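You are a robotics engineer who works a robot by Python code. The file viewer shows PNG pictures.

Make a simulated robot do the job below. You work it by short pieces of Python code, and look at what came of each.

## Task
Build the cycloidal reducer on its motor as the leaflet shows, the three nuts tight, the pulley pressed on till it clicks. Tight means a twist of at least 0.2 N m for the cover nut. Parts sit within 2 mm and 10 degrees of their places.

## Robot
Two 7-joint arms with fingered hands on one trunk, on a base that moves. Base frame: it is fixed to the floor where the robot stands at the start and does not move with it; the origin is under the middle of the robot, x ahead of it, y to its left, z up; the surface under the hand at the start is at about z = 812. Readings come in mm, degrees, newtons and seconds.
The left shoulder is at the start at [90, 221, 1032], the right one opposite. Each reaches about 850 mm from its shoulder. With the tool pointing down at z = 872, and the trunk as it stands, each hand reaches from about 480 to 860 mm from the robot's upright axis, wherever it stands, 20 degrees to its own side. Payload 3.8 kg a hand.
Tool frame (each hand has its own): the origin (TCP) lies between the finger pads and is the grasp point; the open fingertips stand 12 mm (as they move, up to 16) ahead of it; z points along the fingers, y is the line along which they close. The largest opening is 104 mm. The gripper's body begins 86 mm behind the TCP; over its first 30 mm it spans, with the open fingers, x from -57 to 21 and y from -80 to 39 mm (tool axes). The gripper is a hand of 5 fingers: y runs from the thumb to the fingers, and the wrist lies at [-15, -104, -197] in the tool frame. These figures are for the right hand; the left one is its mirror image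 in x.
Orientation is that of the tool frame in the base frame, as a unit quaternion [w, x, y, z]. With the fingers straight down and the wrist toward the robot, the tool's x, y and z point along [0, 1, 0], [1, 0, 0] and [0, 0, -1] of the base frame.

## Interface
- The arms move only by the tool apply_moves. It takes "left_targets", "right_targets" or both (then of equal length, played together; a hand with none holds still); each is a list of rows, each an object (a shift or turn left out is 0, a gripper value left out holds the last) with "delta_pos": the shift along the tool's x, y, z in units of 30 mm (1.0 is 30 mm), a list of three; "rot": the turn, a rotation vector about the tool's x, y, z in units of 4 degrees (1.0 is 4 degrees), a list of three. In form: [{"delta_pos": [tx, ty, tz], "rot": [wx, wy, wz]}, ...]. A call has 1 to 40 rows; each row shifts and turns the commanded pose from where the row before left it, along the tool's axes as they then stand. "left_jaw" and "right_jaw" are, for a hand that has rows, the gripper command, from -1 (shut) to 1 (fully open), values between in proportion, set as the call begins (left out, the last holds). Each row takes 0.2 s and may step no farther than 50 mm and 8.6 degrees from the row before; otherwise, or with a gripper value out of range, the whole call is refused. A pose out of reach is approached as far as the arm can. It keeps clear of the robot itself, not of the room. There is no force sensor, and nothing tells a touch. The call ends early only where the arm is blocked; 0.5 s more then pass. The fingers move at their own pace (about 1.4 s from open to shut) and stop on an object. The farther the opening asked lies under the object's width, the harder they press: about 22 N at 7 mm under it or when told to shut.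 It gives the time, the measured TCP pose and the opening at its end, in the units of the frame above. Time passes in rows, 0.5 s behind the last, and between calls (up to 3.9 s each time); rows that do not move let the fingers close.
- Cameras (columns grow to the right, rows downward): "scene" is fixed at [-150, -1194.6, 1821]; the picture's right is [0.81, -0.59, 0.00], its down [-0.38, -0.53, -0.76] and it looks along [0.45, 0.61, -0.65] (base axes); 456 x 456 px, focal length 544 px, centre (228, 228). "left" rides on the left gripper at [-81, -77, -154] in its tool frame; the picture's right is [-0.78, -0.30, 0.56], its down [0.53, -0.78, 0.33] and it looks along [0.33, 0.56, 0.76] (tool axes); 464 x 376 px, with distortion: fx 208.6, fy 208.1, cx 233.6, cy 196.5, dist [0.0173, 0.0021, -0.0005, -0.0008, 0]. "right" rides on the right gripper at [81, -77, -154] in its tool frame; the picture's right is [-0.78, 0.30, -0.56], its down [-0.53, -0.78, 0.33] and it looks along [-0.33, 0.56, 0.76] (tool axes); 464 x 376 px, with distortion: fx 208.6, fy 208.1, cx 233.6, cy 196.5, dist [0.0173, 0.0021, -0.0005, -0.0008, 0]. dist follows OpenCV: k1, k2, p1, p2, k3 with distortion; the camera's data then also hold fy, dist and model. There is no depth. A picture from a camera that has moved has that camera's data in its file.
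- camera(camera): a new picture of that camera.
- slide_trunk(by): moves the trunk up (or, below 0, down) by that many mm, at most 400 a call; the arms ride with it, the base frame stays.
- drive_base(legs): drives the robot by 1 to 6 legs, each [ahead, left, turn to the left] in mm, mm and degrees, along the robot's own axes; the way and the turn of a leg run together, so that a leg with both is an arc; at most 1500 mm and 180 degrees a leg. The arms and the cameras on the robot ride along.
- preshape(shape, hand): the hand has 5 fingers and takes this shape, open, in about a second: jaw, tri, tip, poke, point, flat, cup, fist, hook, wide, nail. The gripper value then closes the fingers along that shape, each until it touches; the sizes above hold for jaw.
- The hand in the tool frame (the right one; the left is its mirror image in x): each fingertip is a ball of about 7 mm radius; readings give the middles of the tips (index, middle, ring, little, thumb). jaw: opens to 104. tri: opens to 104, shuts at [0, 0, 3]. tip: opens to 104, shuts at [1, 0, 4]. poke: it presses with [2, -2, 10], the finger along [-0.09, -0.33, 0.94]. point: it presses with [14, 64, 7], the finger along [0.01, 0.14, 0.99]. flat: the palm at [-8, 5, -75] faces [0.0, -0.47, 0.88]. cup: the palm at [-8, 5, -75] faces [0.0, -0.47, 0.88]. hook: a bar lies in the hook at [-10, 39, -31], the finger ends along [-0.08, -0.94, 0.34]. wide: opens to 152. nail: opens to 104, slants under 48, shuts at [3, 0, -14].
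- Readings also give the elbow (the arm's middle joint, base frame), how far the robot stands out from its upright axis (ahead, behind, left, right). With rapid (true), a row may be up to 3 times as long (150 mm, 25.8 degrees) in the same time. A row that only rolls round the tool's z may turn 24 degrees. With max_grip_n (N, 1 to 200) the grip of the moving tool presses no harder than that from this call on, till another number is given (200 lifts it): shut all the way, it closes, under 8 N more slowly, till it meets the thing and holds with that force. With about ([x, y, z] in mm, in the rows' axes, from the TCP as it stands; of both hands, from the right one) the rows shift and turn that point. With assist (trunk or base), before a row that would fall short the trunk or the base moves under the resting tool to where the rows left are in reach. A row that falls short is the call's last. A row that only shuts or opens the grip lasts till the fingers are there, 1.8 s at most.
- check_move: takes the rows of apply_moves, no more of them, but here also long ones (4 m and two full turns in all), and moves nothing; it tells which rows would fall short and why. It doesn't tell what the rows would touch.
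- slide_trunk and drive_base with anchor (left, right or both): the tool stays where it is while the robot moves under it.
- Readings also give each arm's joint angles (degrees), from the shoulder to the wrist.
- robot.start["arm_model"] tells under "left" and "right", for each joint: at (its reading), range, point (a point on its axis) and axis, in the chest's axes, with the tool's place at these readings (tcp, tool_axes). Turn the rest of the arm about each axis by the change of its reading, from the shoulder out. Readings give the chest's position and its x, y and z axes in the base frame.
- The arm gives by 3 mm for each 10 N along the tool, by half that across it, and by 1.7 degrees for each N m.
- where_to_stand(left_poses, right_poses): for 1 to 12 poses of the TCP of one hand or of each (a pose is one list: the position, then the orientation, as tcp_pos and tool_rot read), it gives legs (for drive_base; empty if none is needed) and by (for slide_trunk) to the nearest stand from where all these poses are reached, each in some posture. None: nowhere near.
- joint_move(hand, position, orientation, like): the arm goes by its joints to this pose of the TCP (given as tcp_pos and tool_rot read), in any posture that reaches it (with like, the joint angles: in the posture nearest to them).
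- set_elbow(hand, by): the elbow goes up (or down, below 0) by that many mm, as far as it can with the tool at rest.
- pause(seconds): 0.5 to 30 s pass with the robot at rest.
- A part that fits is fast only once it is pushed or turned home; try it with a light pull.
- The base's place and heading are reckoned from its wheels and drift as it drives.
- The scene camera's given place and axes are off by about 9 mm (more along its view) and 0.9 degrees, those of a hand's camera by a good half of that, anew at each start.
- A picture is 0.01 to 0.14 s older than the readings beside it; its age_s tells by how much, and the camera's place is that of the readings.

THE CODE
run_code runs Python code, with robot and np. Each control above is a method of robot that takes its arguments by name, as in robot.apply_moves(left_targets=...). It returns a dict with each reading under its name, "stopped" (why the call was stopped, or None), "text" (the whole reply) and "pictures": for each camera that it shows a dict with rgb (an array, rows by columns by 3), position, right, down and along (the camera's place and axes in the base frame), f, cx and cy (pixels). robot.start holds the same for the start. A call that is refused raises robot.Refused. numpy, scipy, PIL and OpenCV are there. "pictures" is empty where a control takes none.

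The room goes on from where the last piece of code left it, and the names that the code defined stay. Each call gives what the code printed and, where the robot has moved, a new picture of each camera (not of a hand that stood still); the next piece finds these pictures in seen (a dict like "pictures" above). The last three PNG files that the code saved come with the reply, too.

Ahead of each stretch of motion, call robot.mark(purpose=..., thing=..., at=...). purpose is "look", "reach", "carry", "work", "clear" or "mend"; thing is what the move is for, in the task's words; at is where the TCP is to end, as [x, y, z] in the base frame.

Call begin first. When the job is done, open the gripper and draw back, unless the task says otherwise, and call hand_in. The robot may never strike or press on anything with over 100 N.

Request:
begin()

```text
The code runs in /workdir/runs/start0.
time: 0.0
left_tcp_pos: [426.5, 232.4, 1076.5]
left_tool_rot: [0.0, 0.707, 0.707, 0.0]
left_gripper_width: 103.7
left_shape: jaw
left_fingertips: [[-5.6, 58.4, 2.9], [11.0, 59.5, 3.8], [28.0, 59.8, -0.1], [42.8, 57.1, -18.6], [0.3, -58.4, 1.9]]
left_joint angles: [102.2, 61.7, -34.1, 126.0, 85.1, -115.2, 54.0]
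left_elbow: [245.5, 472.0, 1043.5]
right_tcp_pos: [513.3, -180.6, 1084.8]
right_tool_rot: [-0.001, 0.707, 0.708, -0.001]
right_gripper_width: 103.6
right_shape: jaw
right_fingertips: [[6.2, 58.3, 2.4], [-11.4, 58.7, 4.4], [-27.4, 59.5, 0.2], [-43.5, 57.3, -19.0], [0.0, -59.1, 2.1]]
right_joint angles: [109.2, 46.5, -47.7, 109.7, -107.4, 111.8, -128.7]
right_elbow: [304.7, -419.9, 1063.9]
trunk travel left (down, up): [-125.0, 331.0]
robot x, y, heading: [0.9, -3.1, 0.0]
stands out: [590.0, 316.0, 549.0, 497.0]
chest position: [52.0, 0.2, 1043.3]
chest axes: [[0.9593, 0.0, -0.2825], [0.0, 1.0, 0.0], [0.2825, 0.0, 0.9593]]
at 0 s; pictures: scene, right, left
```

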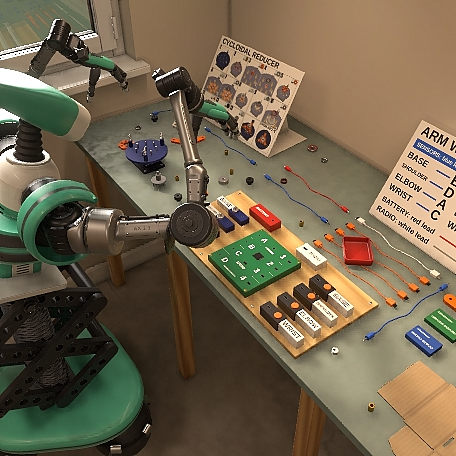

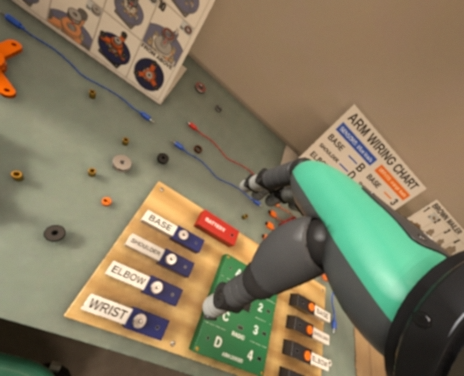

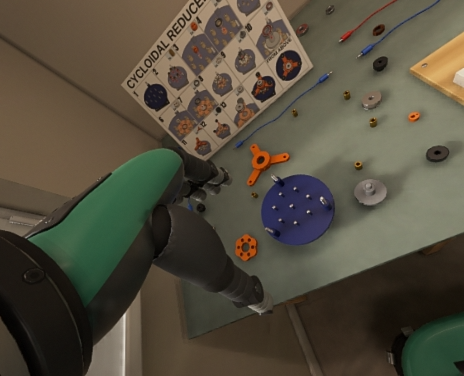

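```python
import numpy as np, cv2, os
from PIL import Image
print(os.getcwd())
print(robot.start.keys())
for k,v in robot.start.items():
    if k not in('pictures','text'): print(k, v)
P=robot.start['pictures']
for k,p in P.items():
    print(k,{a:b for a,b in p.items() if a!='rgb'}, p['rgb'].shape)
def up(img,box,s,name):
    x0,y0,x1,y1=box
    im=Image.fromarray(img[y0:y1,x0:x1]).resize(((x1-x0)*s,(y1-y0)*s),Image.LANCZOS)
    im.save(name)
up(P['scene']['rgb'],(190,25,320,165),8,'a.png')
up(P['left']['rgb'],(110,0,320,170),6,'b.png')
up(P['left']['rgb'],(200,50,464,280),4,'c.png')
```

```text
/workdir/runs/start0
dict_keys(['stopped', 'text', 'time', 'left_tcp_pos', 'left_tool_rot', 'left_gripper_width', 'left_shape', 'left_fingertips', 'left_joint angles', 'left_elbow', 'right_tcp_pos', 'right_tool_rot', 'right_gripper_width', 'right_shape', 'right_fingertips', 'right_joint angles', 'right_elbow', 'trunk travel left (down, up)', 'robot x, y, heading', 'stands out', 'chest position', 'chest axes', 'pictures', 'arm_model'])
stopped None
time 0.0
left_tcp_pos [426.5, 232.4, 1076.5]
left_tool_rot [0.0, 0.707, 0.707, 0.0]
left_gripper_width 103.7
left_shape jaw
left_fingertips [[-5.6, 58.4, 2.9], [11.0, 59.5, 3.8], [28.0, 59.8, -0.1], [42.8, 57.1, -18.6], [0.3, -58.4, 1.9]]
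left_joint angles [102.2, 61.7, -34.1, 126.0, 85.1, -115.2, 54.0]
left_elbow [245.5, 472.0, 1043.5]
right_tcp_pos [513.3, -180.6, 1084.8]
right_tool_rot [-0.001, 0.707, 0.708, -0.001]
right_gripper_width 103.6
right_shape jaw
right_fingertips [[6.2, 58.3, 2.4], [-11.4, 58.7, 4.4], [-27.4, 59.5, 0.2], [-43.5, 57.3, -19.0], [0.0, -59.1, 2.1]]
right_joint angles [109.2, 46.5, -47.7, 109.7, -107.4, 111.8, -128.7]
right_elbow [304.7, -419.9, 1063.9]
trunk travel left (down, up) [-125.0, 331.0]
robot x, y, heading [0.9, -3.1, 0.0]
stands out [590.0, 316.0, 549.0, 497.0]
chest position [52.0, 0.2, 1043.3]
chest axes [[0.9593, 0.0, -0.2825], [0.0, 1.0, 0.0], [0.2825, 0.0, 0.9593]]
arm_model {'left': {'at': [102.21, 61.69, -34.07, 125.97, 85.1, -115.17, 54.0], 'range': [[-66.0, 170.0], [-23.0, 147.0], [-147.0, 147.0], [2.0, 144.0], [-164.0, 164.0], [-115.0, 115.0], [-172.0, 172.0]], 'point': [[39.6, 152.1, 0.2], [39.6, 221.1, 0.2], [80.2, 298.2, 9.0], [184.0, 470.3, 56.6], [197.9, 409.9, 146.3], [192.5, 246.6, 298.1], [236.7, 246.6, 265.3]], 'axis': [[0.0, -1.0, 0.0], [-0.2118, 0.0, 0.9773], [-0.4635, -0.8804, -0.1005], [0.8314, -0.3928, -0.3931], [0.0241, 0.7322, -0.6807], [-0.4822, -0.588, -0.6495], [-0.8029, -0.0001, 0.5962]], 'slides': [False, False, False, False, False, False, False], 'tcp': [348.4, 231.6, 138.4], 'tool_axes': [[-0.0002, 1.0, -0.0001], [0.9593, 0.0003, 0.2824], [0.2824, 0.0, -0.9593]]}, 'right': {'at': [109.24, 46.46, -47.74, 109.69, -107.4, 111.77, -128.73], 'range': [[-66.0, 170.0], [-23.0, 147.0], [-147.0, 147.0], [2.0, 144.0], [-164.0, 164.0], [-115.0, 115.0], [-172.0, 172.0]], 'point': [[39.6, -152.1, 0.2], [39.6, -221.1, 0.2], [96.6, -284.6, 20.1], [238.0, -417.7, 90.5], [264.1, -356.8, 177.1], [275.0, -195.3, 330.5], [319.1, -195.3, 297.7]], 'axis': [[0.0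, -1.0, 0.0], [0.3298, 0.0, -0.9441], [0.6504, -0.7249, 0.2272], [-0.7042, -0.4633, 0.538], [0.049, 0.7243, 0.6878], [-0.4653, 0.6259, -0.6259], [0.8026, 0.0001, -0.5965]], 'slides': [False, False, False, False, False, False, False], 'tcp': [430.8, -180.2, 170.7], 'tool_axes': [[0.0001, 1.0, 0.0003], [0.9594, -0.0002, 0.282], [0.282, 0.0002, -0.9594]]}}
scene {'position': array([ -150. , -1194.6,  1821. ]), 'right': array([ 0.8069, -0.5907,  0.    ]), 'down': array([-0.3844, -0.525 , -0.7594]), 'along': array([ 0.4486,  0.6127, -0.6507]), 'f': 544.0, 'cx': 228.0, 'cy': 228.0, 'age_s': 0.071} (456, 456, 3)
right {'position': array([ 437. ,  -98.7, 1239.3]), 'right': array([ 0.2966, -0.7762,  0.5565]), 'down': array([-0.7774, -0.5346, -0.3312]), 'along': array([ 0.5546, -0.3343, -0.762 ]), 'f': 208.6, 'cx': 233.6, 'cy': 196.5, 'fy': 208.1, 'dist': array([ 0.0173,  0.0021, -0.0005, -0.0008,  0.    ]), 'model': 'radial', 'age_s': 0.052} (376, 464, 3)
left {'position': array([ 349.7,  150.4, 1231.1]), 'right': array([-0.2964, -0.7761, -0.5566]), 'down': array([-0.7774,  0.5345, -0.3314]), 'along': array([ 0.5548,  0.3345, -0.7618]), 'f': 208.6, 'cx': 233.6, 'cy': 196.5, 'fy': 208.1, 'dist': array([ 0.0173,  0.0021, -0.0005, -0.0008,  0.    ]), 'model': 'radial', 'age_s': 0.03} (376, 464, 3)
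at 0 s; pictures: a.png, b.png, c.png
```

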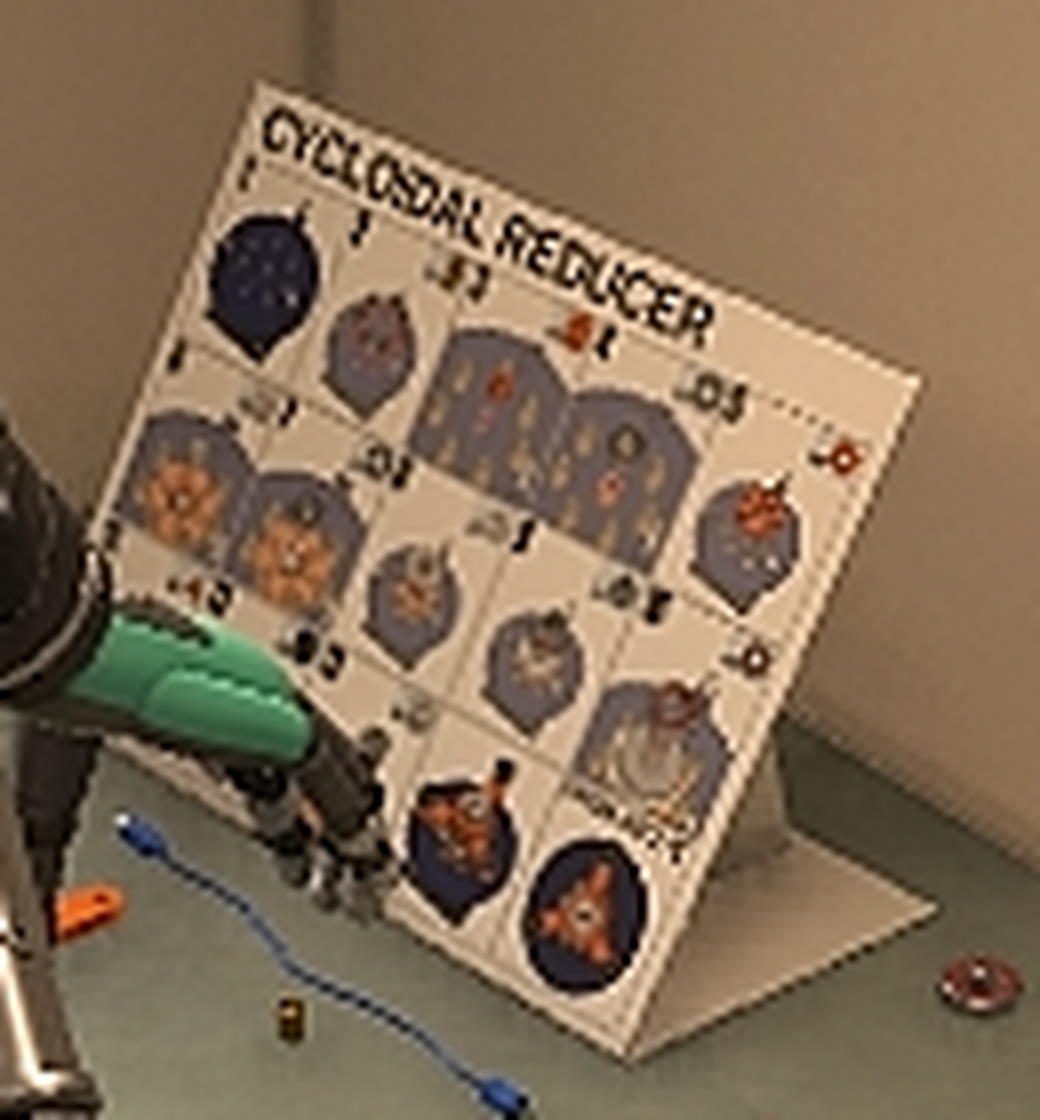

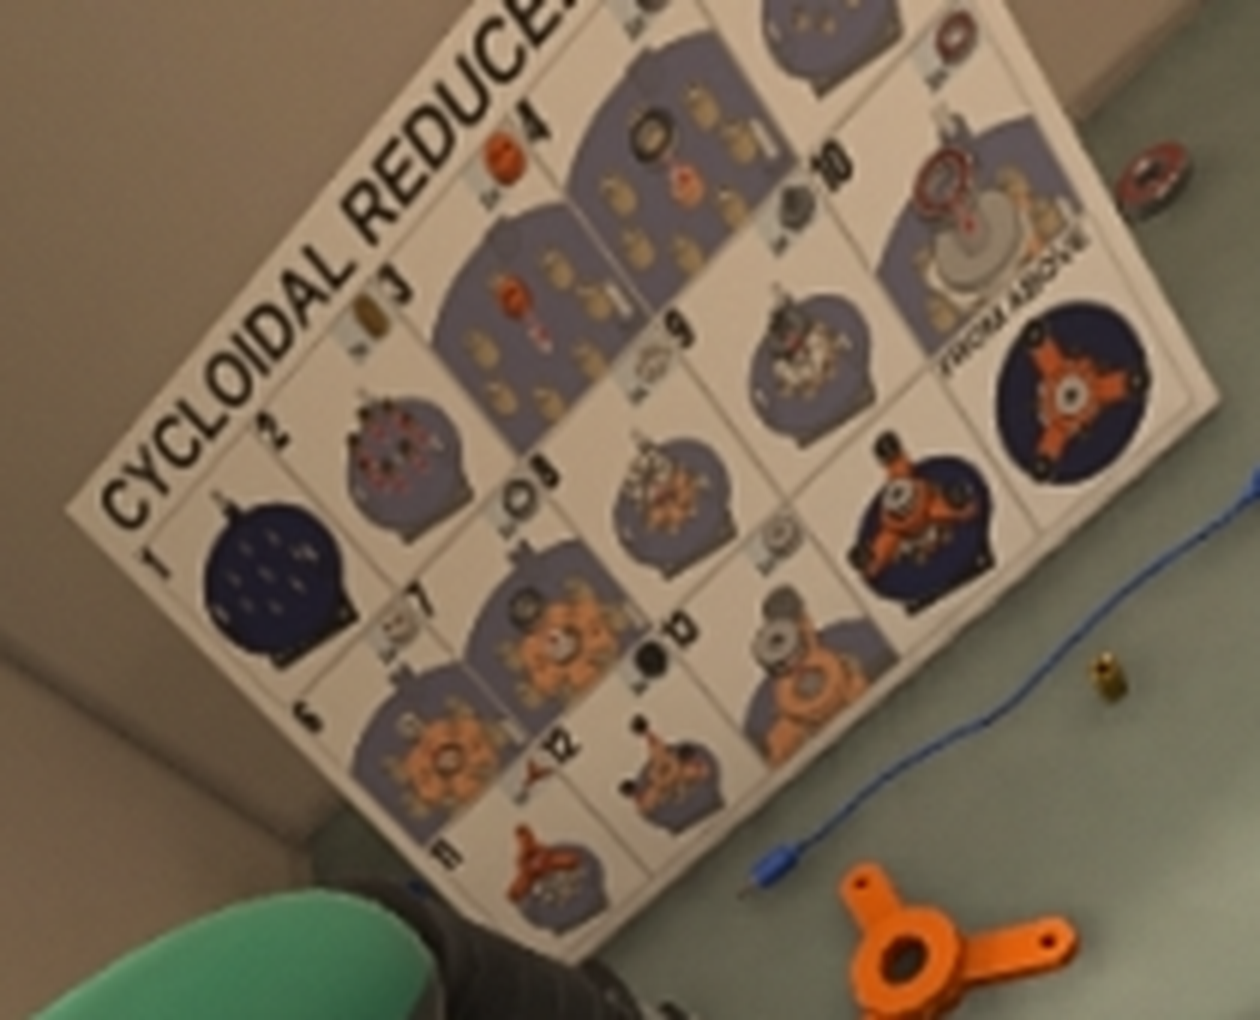

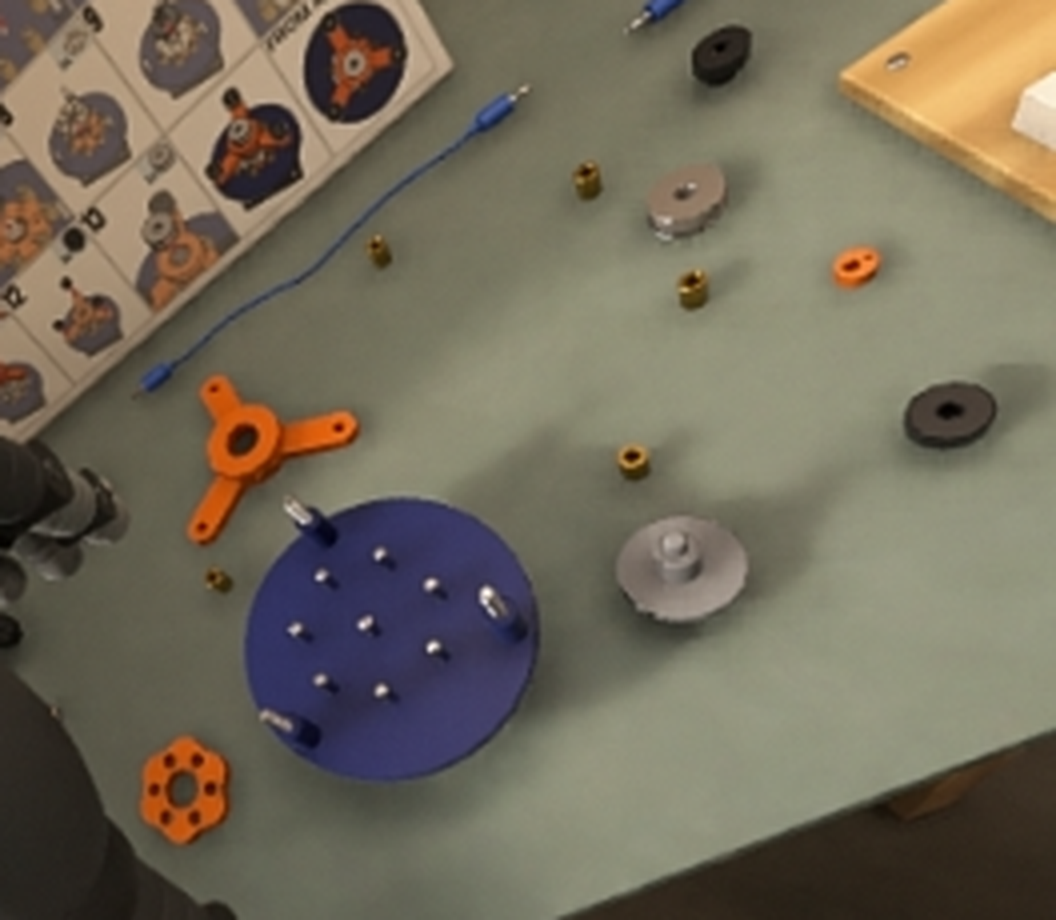

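```python
from scipy.spatial.transform import Rotation as Rot
def camR(p): 
    R=np.array([p['right'],p['down'],p['along']],float)
    u,s,vt=np.linalg.svd(R); return u@vt
def proj(p,X):
    X=np.asarray(X,float); R=camR(p)
    c=(X-p['position'])@R.T
    x=c[...,0]/c[...,2]; y=c[...,1]/c[...,2]
    if 'dist' in p:
        k1,k2,p1,p2,k3=p['dist']; r2=x*x+y*y
        f=1+k1*r2+k2*r2*r2+k3*r2**3
        x,y=x*f+2*p1*x*y+p2*(r2+2*x*x), y*f+p1*(r2+2*y*y)+2*p2*x*y
    u=p['f']*x+p['cx']; v=p.get('fy',p['f'])*y+p['cy']
    u=np.where(c[...,2]>0,u,-1e4)
    return np.stack([u,v],-1)
def ray(p,uv):
    u,v=uv
    x=(u-p['cx'])/p['f']; y=(v-p['cy'])/p.get('fy',p['f'])
    if 'dist' in p:
        k1,k2,p1,p2,k3=p['dist']; x0,y0=x,y
        for _ in range(10):
            r2=x*x+y*y; f=1+k1*r2+k2*r2*r2+k3*r2**3
            x,y=(x0-2*p1*x*y-p2*(r2+2*x*x))/f,(y0-p1*(r2+2*y*y)-2*p2*x*y)/f
    d=camR(p).T@np.array([x,y,1.]); return d/np.linalg.norm(d)
def hit(p,uv,z):
    d=ray(p,uv); t=(z-p['position'][2])/d[2]; return p['position']+t*d
def tri(obs):
    A=np.zeros((3,3));b=np.zeros(3)
    for p,uv in obs:
        d=ray(p,uv); M=np.eye(3)-np.outer(d,d); A+=M; b+=M@p['position']
    X=np.linalg.solve(A,b)
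    return X,[np.round(proj(p,X)-uv,1) for p,uv in obs]
def ortho(p,xr,yr,z,s,name=None,grid=50):
    # picture: up = +x, left = +y
    H=int((xr[1]-xr[0])*s); W=int((yr[1]-yr[0])*s)
    xs=xr[1]-(np.arange(H)+.5)/s; ys=yr[1]-(np.arange(W)+.5)/s
    X=np.stack([*np.meshgrid(xs,ys,indexing='ij'),np.full((H,W),z)],-1)
    uv=proj(p,X).astype(np.float32)
    im=cv2.remap(p['rgb'],uv[...,0],uv[...,1],cv2.INTER_CUBIC)
    im=np.ascontiguousarray(im)
    if grid:
        for x in np.arange(np.ceil(xr[0]/grid)*grid,xr[1],grid):
            r=int((xr[1]-x)*s); cv2.line(im,(0,r),(12,r),(255,255,0),1); cv2.putText(im,str(int(x)),(14,r+4),0,0.45,(255,255,0),1)
            for y in np.arange(np.ceil(yr[0]/grid)*grid,yr[1],grid):
                c=int((yr[1]-y)*s); cv2.drawMarker(im,(c,r),(255,255,0),cv2.MARKER_CROSS,5,1)
        for y in np.arange(np.ceil(yr[0]/grid)*grid,yr[1],grid):
            c=int((yr[1]-y)*s); cv2.line(im,(c,0),(c,12),(255,255,0),1); cv2.putText(im,str(int(y)),(c-12,26),0,0.45,(255,255,0),1)
    if name: Image.fromarray(im).save(name)
    return im
for k,n in (('scene','a.png'),('left','b.png'),('right','c.png')):
    ortho(P[k],(300,950),(-250,650),812,1.4,n)
```

```text
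at 0 s; pictures: a.png, b.png, c.png
```

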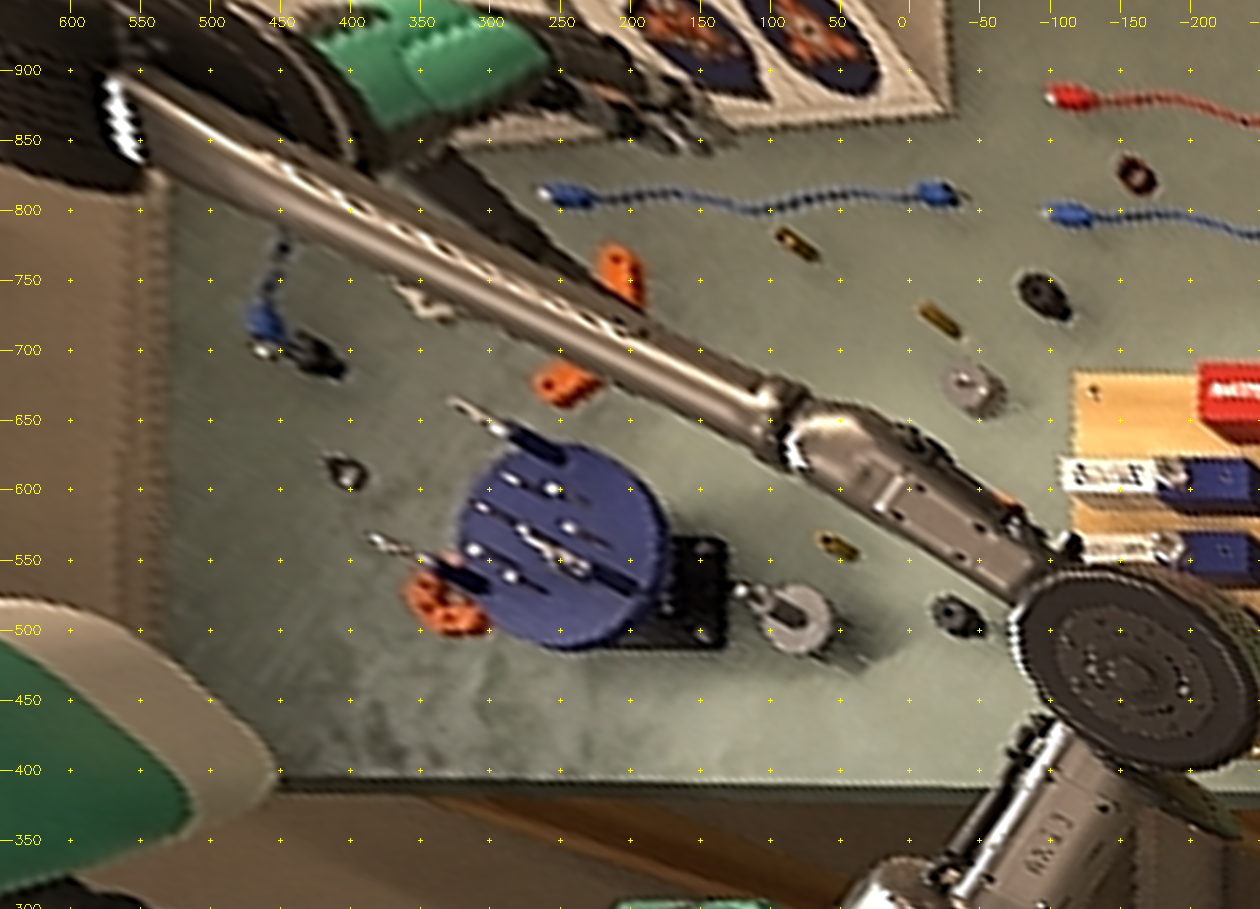

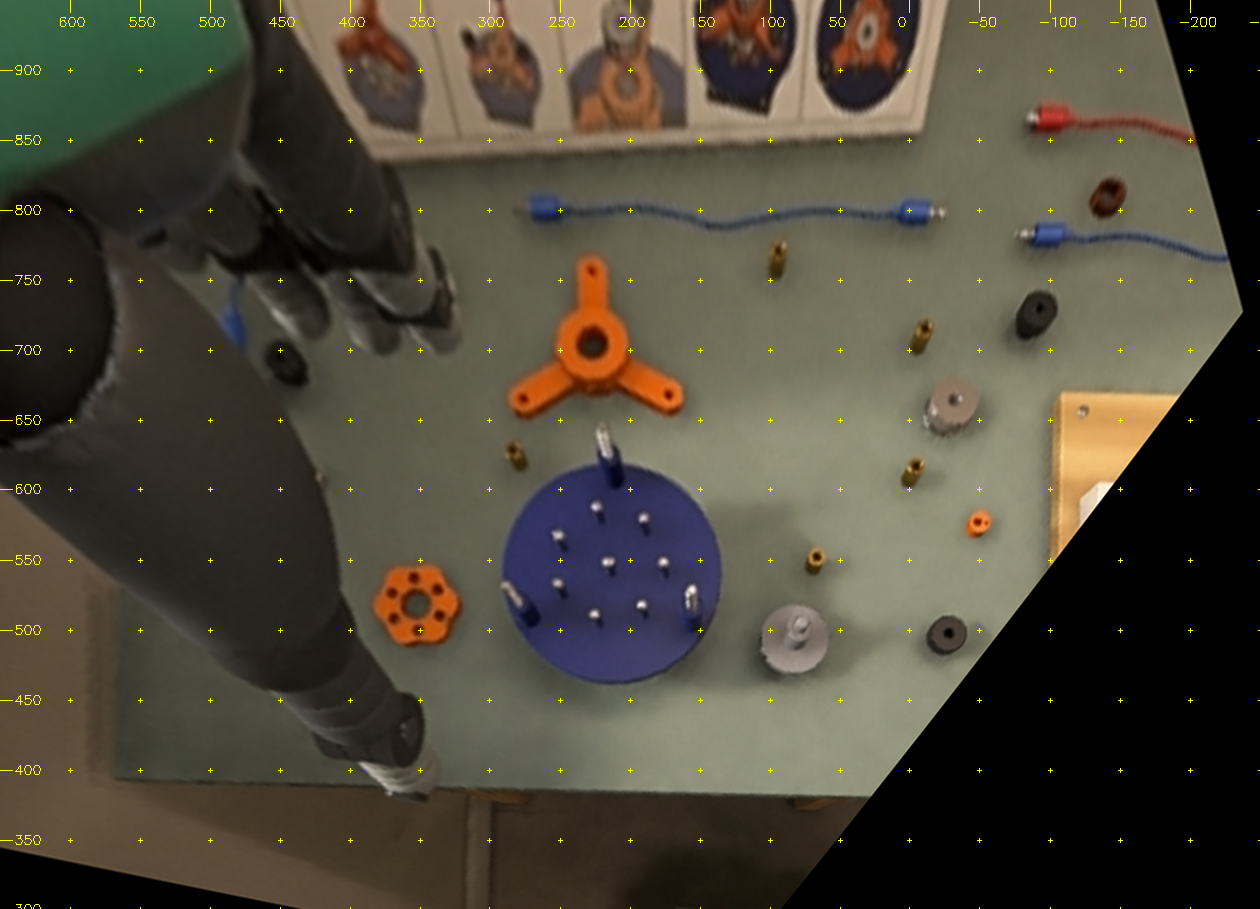

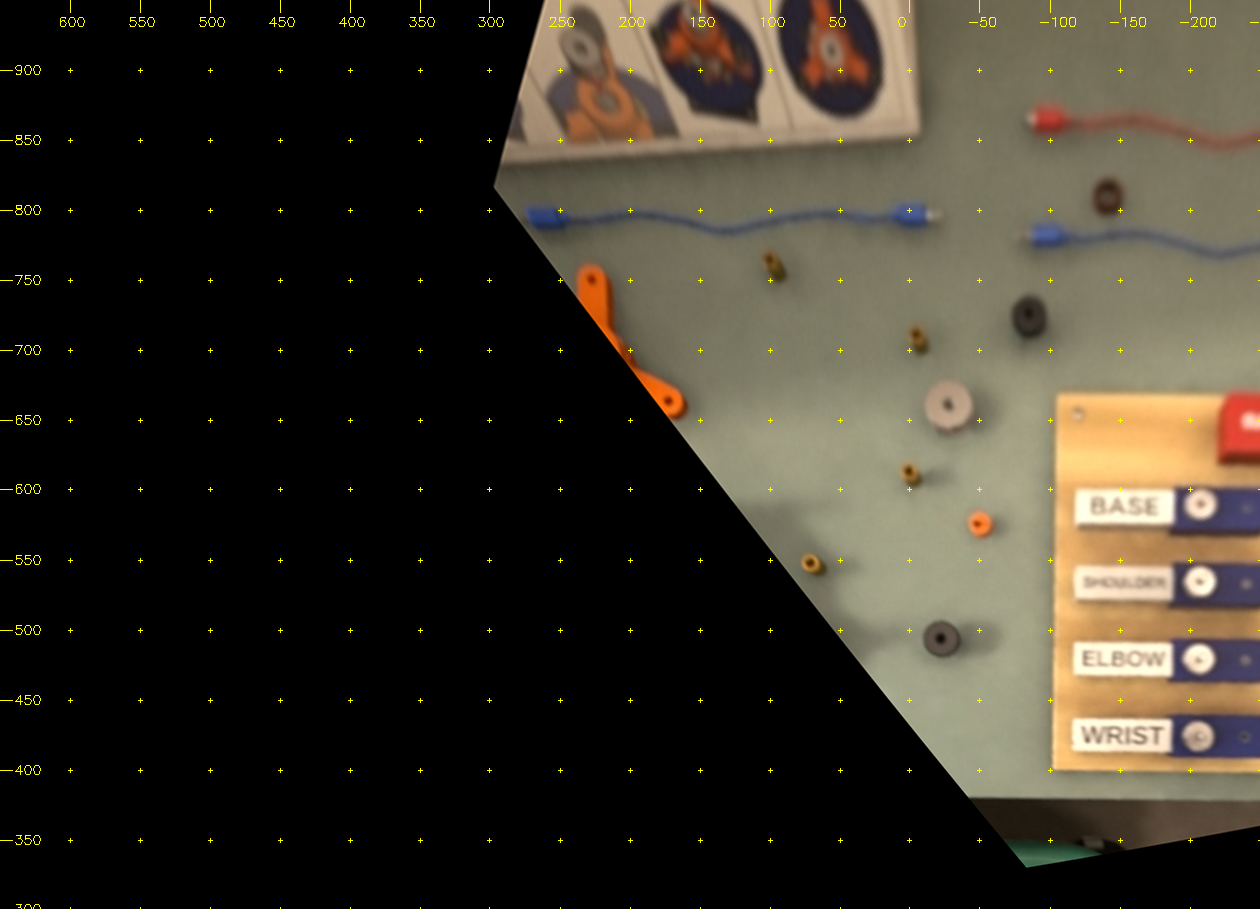

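```python
up(P['scene']['rgb'],(100,90,350,270),5,'a.png')
up(P['scene']['rgb'],(240,180,456,456),5,'b.png')
up(P['right']['rgb'],(0,0,300,260),4,'c.png')
```

```text
at 0 s; pictures: a.png, b.png, c.png
```

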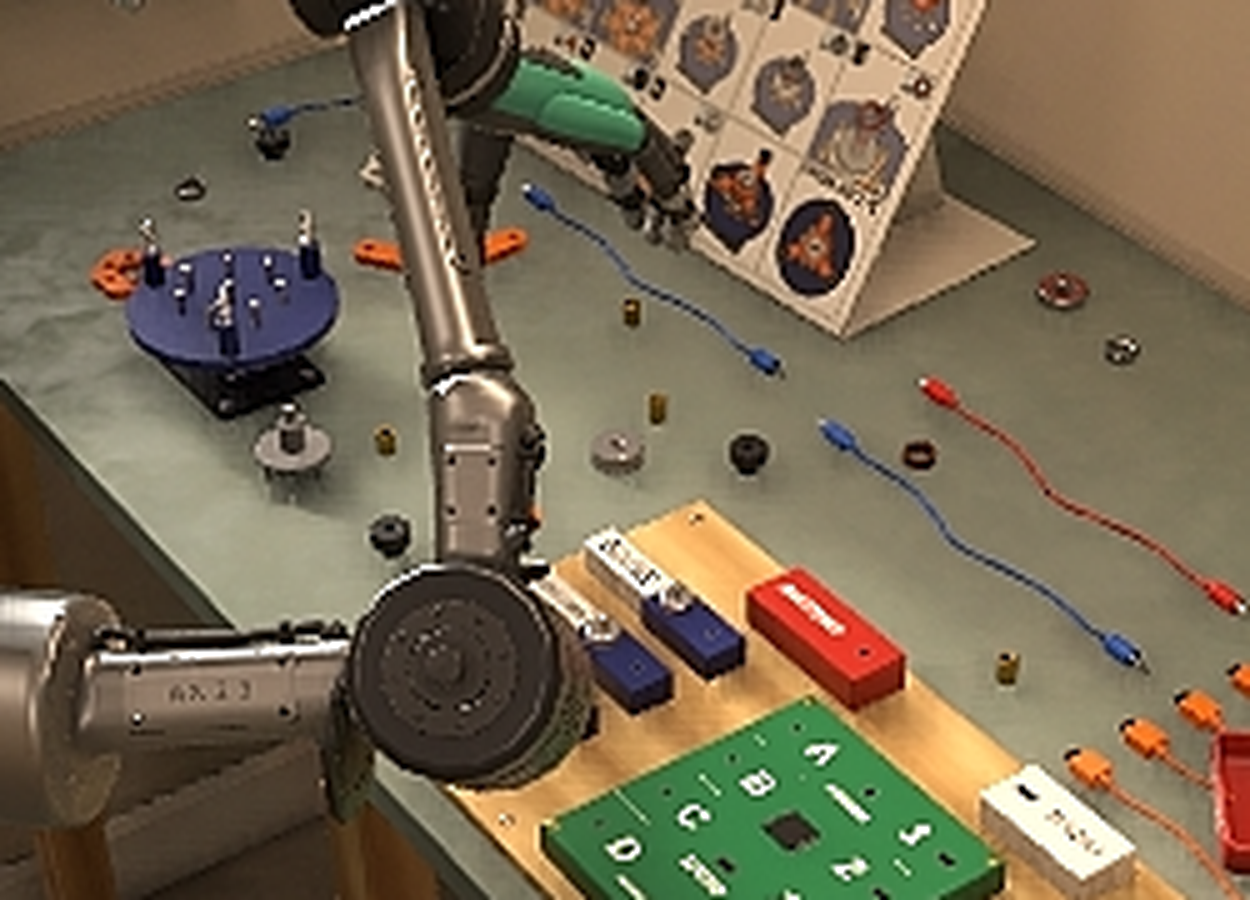

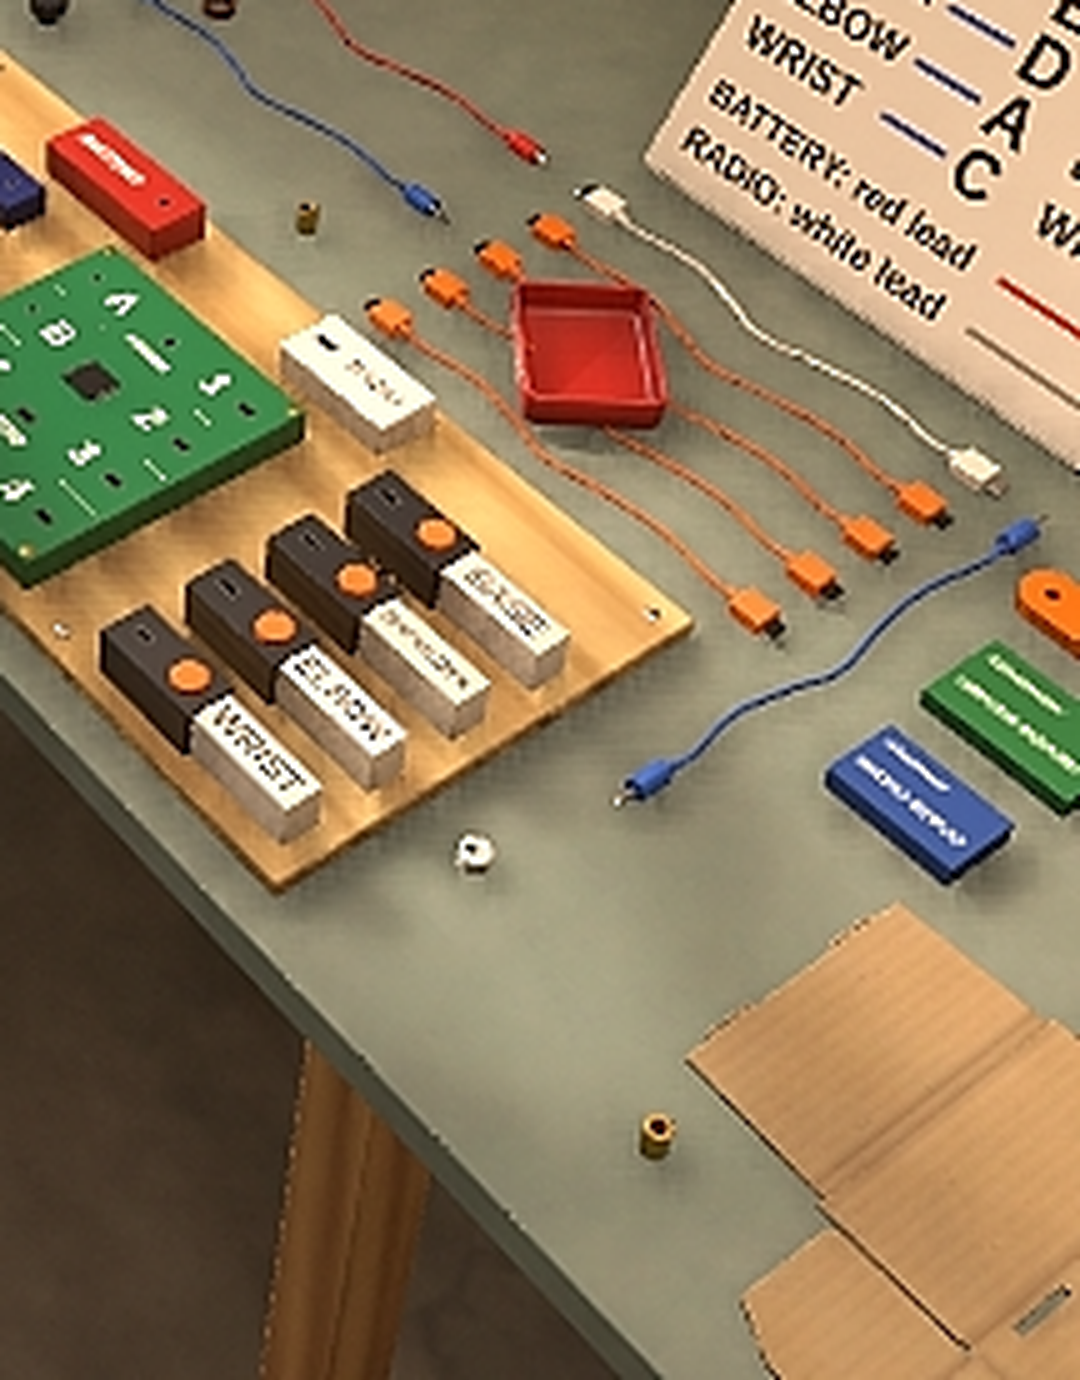

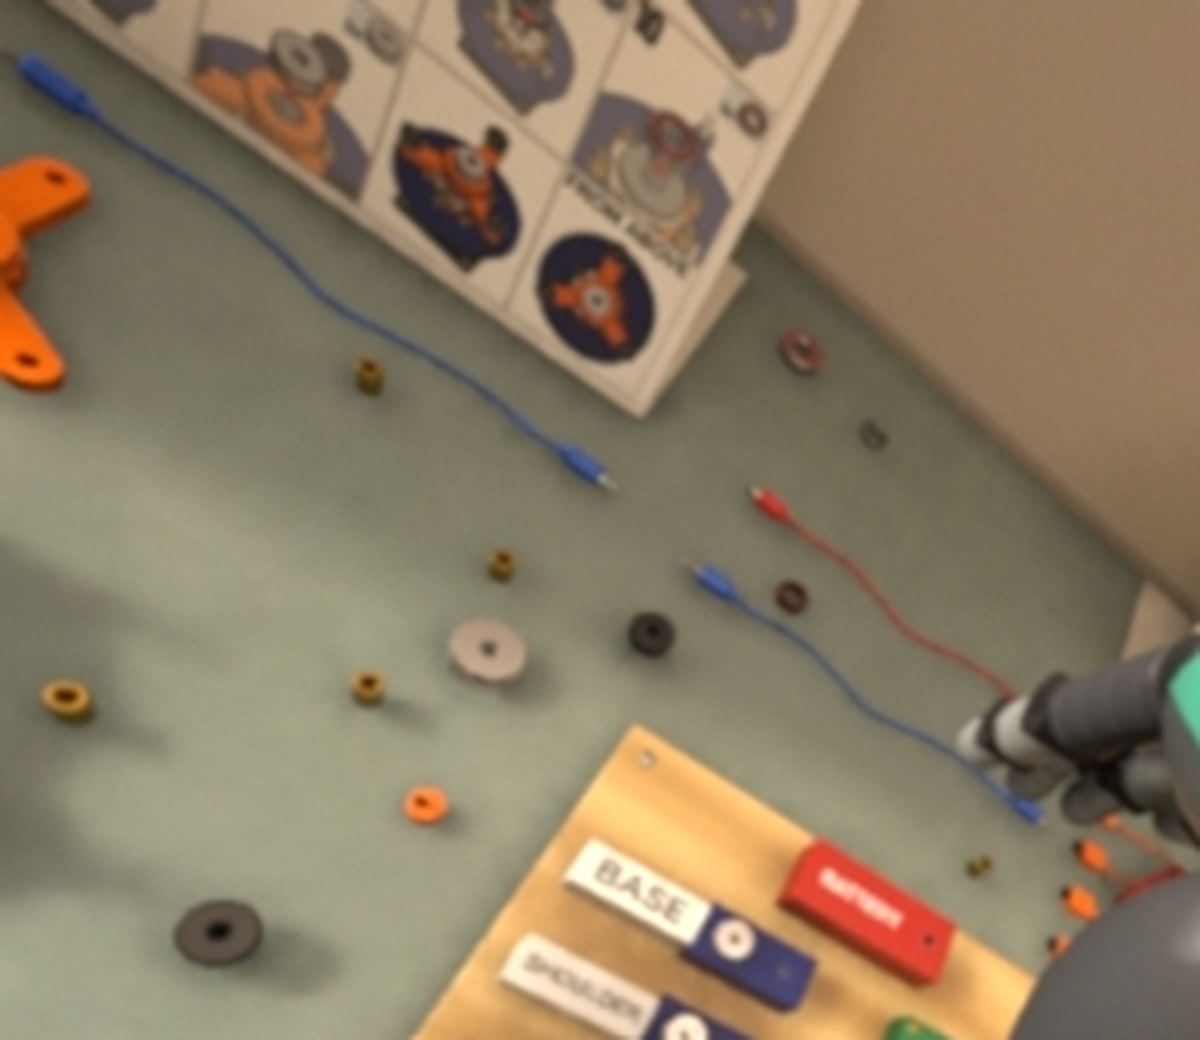

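```python
S=P['scene'];L=P['left'];Rr=P['right']
for n,uv in dict(redb=(100+1062/5,90+290/5),silv=(100+1122/5,90+349/5),brown=(100+919/5,90+455/5),r6=(100+1007/5,90+668/5),r7=(240+656/5,180+1137/5),wecc=(240+475/5,180+855/5),ringL=(100+190/5,90+188/5),nutL=(100+272/5,90+143/5),wdisc=(100+372/5,90+172/5),nut2=(100+748/5,90+455/5),r4=(100+657/5,90+408/5),r5=(100+631/5,90+311/5)).items():
    print(n,hit(S,uv,818).round())
print()
for n,uv in dict(redb=(801/4,351/4),silv=(873/4,434/4),brown=(791/4,597/4),r6=(978/4,866/4),nut2=(651/4,634/4),r4=(502/4,565/4),r5=(369/4,376/4)).items():
    print(n,hit(Rr,uv,818).round())
ortho(S,(300,1150),(-1100,650),812,0.8,'a.png',100)
```

```text
redb [1023.  -81.  818.]
silv [1005. -158.  818.]
brown [ 818. -170.  818.]
r6 [ 722. -359.  818.]
r7 [ 445. -878.  818.]
wecc [ 485. -734.  818.]
ringL [608. 392. 818.]
nutL [689. 413. 818.]
wdisc [727. 333. 818.]
nut2 [ 731. -107.  818.]
r4 [715. -31. 818.]
r5 [769.  72. 818.]

redb [1003.  -57.  818.]
silv [ 984. -132.  818.]
brown [ 803. -142.  818.]
r6 [ 710. -334.  818.]
nut2 [719. -87. 818.]
r4 [703.  -9. 818.]
r5 [755.  93. 818.]
at 0 s; pictures: a.png
```

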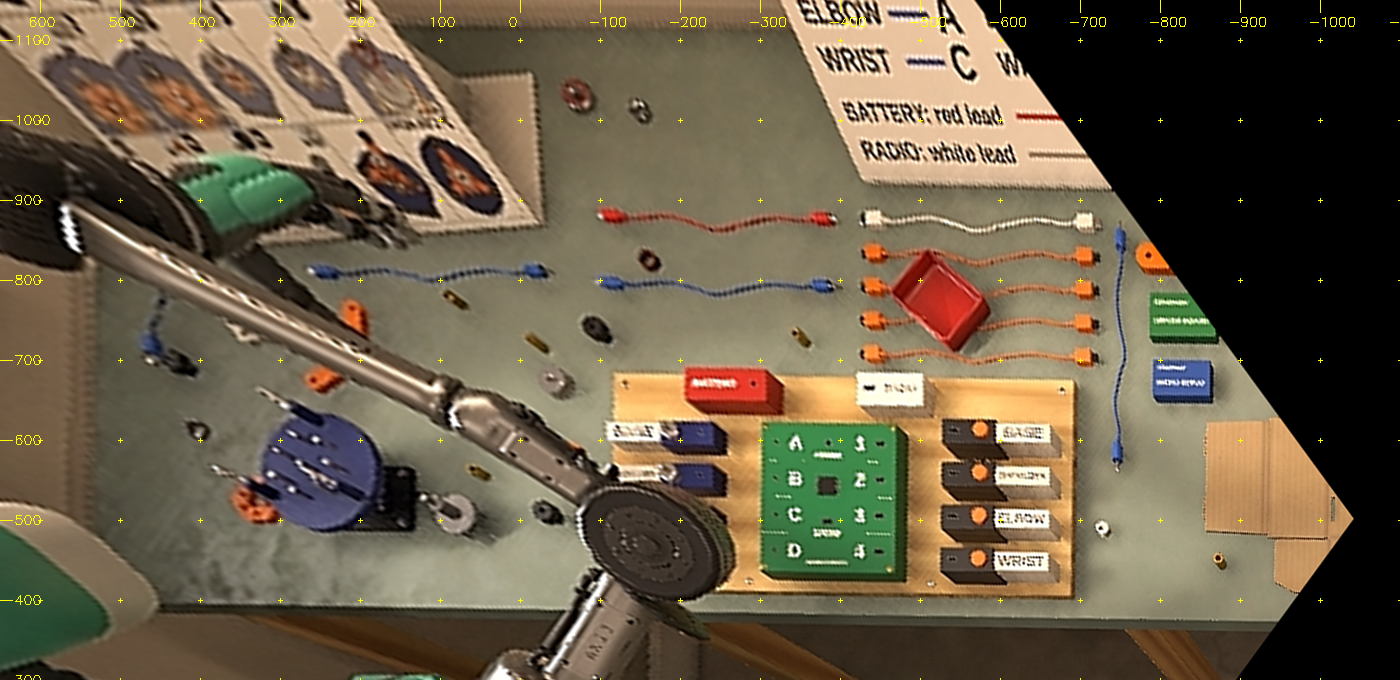

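```python
# leaflet corners
BR=tri([(L,(110+1220/6,402/6)),(Rr,(641/4,417/4))]);print('BR',BR)
TLs=(190+256/8,25+80/8);TRs=(190+922/8,25+376/8);BRs=(190+628/8,25+1065/8)
print('TL',tri([(L,(110+66/6,510/6)),(S,TLs)]))
print('BL',hit(L,(110+565/6,968/6),812))
print('TR',hit(S,TRs,1080),hit(S,TLs,1080))
# motor
for z in (840,850,860,870):
    print(z,hit(L,(200+367/4,50+625/4),z).round(1),hit(S,(100+222/5,90+283/5),z+5).round(1))
def q2R(q): return Rot.from_quat([q[1],q[2],q[3],q[0]]).as_matrix()
def R2q(R):
    q=Rot.from_matrix(R).as_quat(); return [float(q[3]),float(q[0]),float(q[1]),float(q[2])]
R0=np.array([[0,1,0],[1,0,0],[0,0,-1.]]).T
def Rz(a): return Rot.from_euler('z',a,degrees=True).as_matrix()
def Rdown(yaw,tx=0,ty=0): return Rz(yaw)@R0@Rot.from_rotvec(np.radians([tx,ty,0])).as_matrix()
def pose(p,R): return [float(v) for v in p]+R2q(R)
for nm,p,yaws in [('r7',(435,-855,825),(-90,-60,-40)),('wecc',(475,-710,820),(-60,-30)),('r6',(710,-334,825),(0,)),('motor',(530,205,880),(0,30,60,90)),('redb',(1003,-57,820),(0,15)),('brown',(803,-142,820),(0,))]:
    for y in yaws:
        r=robot.where_to_stand(right_poses=[pose(p,Rdown(y))]); print('R',nm,y,r['text'])
for nm,p,yaws in [('motor',(530,205,880),(-90,-60,-30,0,30,60)),('ecc',(575,-50,820),(-30,0)),('r4',(755,95,825),(0,)),('r3',(705,-8,825),(0,-20))]:
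    for y in yaws:
        r=robot.where_to_stand(left_poses=[pose(p,Rdown(y))]); print('L',nm,y,r['text'])
```

```text
BR (array([856.05987212,  -7.98746892, 809.91461132]), [array([-0.3, -0.2]), array([-0.1,  0.4])])
TL (array([1004.40615636,  420.3768612 , 1059.70650366]), [array([1.2, 0.5]), array([-0.1, -0.8])])
BL [835.76897342 386.6015435  812.        ]
TR [1002.58956777  -31.73975144 1080.        ] [ 969.55153379  370.88406019 1080.        ]
840 [532.5 210.5 840. ] [544.4 226.7 845. ]
850 [527.8 209.  850. ] [537.3 212.1 855. ]
860 [523.1 207.4 860. ] [530.2 197.5 865. ]
870 [518.5 205.9 870. ] [523. 183. 875.]
R r7 -90 legs: [[75.0, -150.0, 0.0]]
by: 0.0
R r7 -60 legs: [[0.0, -150.0, 0.0]]
by: 0.0
R r7 -40 legs: [[0.0, -150.0, 0.0]]
by: 0.0
R wecc -60 legs: []
by: -100.0
R wecc -30 legs: [[0.0, -75.0, 0.0]]
by: 0.0
R r6 0 legs: []
by: -100.0
R motor 0 legs: [[0.0, 75.0, 0.0]]
by: 0.0
R motor 30 legs: [[75.0, 0.0, 0.0]]
by: 0.0
R motor 60 legs: [[0.0, 75.0, 0.0]]
by: 0.0
R motor 90 legs: [[75.0, 0.0, 0.0]]
by: 0.0
R redb 0 legs: [[225.0, 225.0, 0.0], [0.0, 0.0, 30.0]]
by: 0.0
R redb 15 legs: [[225.0, 225.0, 0.0], [0.0, 0.0, 30.0]]
by: 0.0
R brown 0 legs: [[75.0, 0.0, 0.0]]
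by: -100.0
L motor -90 legs: []
by: 0.0
L motor -60 legs: []
by: 0.0
L motor -30 legs: []
by: 0.0
L motor 0 legs: []
by: 0.0
L motor 30 legs: []
by: 0.0
L motor 60 legs: []
by: 0.0
L ecc -30 legs: []
by: 0.0
L ecc 0 legs: []
by: 0.0
L r4 0 legs: [[75.0, 0.0, 0.0]]
by: 0.0
L r3 0 legs: [[75.0, 0.0, 0.0]]
by: 0.0
L r3 -20 legs: [[75.0, 0.0, 0.0]]
by: 0.0
at 0 s; pictures: scene
```

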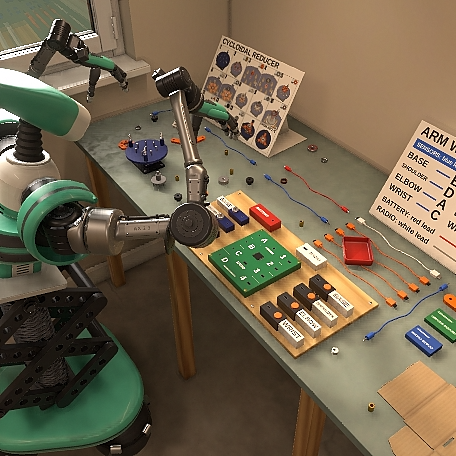

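```python
print('legs',hit(S,(187,374),0).round(),hit(S,(118,283),0).round())
print('base',hit(S,(140,450),0).round(),hit(S,(143,385),150).round())
up(S['rgb'],(0,0,230,230),5,'a.png')
up(S['rgb'],(0,200,330,456),4,'b.png')
up(L['rgb'],(0,100,464,376),3,'c.png')
```

```text
legs [457. -94.  -0.] [467. 505.  -0.]
base [ 156. -258.    0.] [ 256. -131.  150.]
at 0 s; pictures: a.png, b.png, c.png
```

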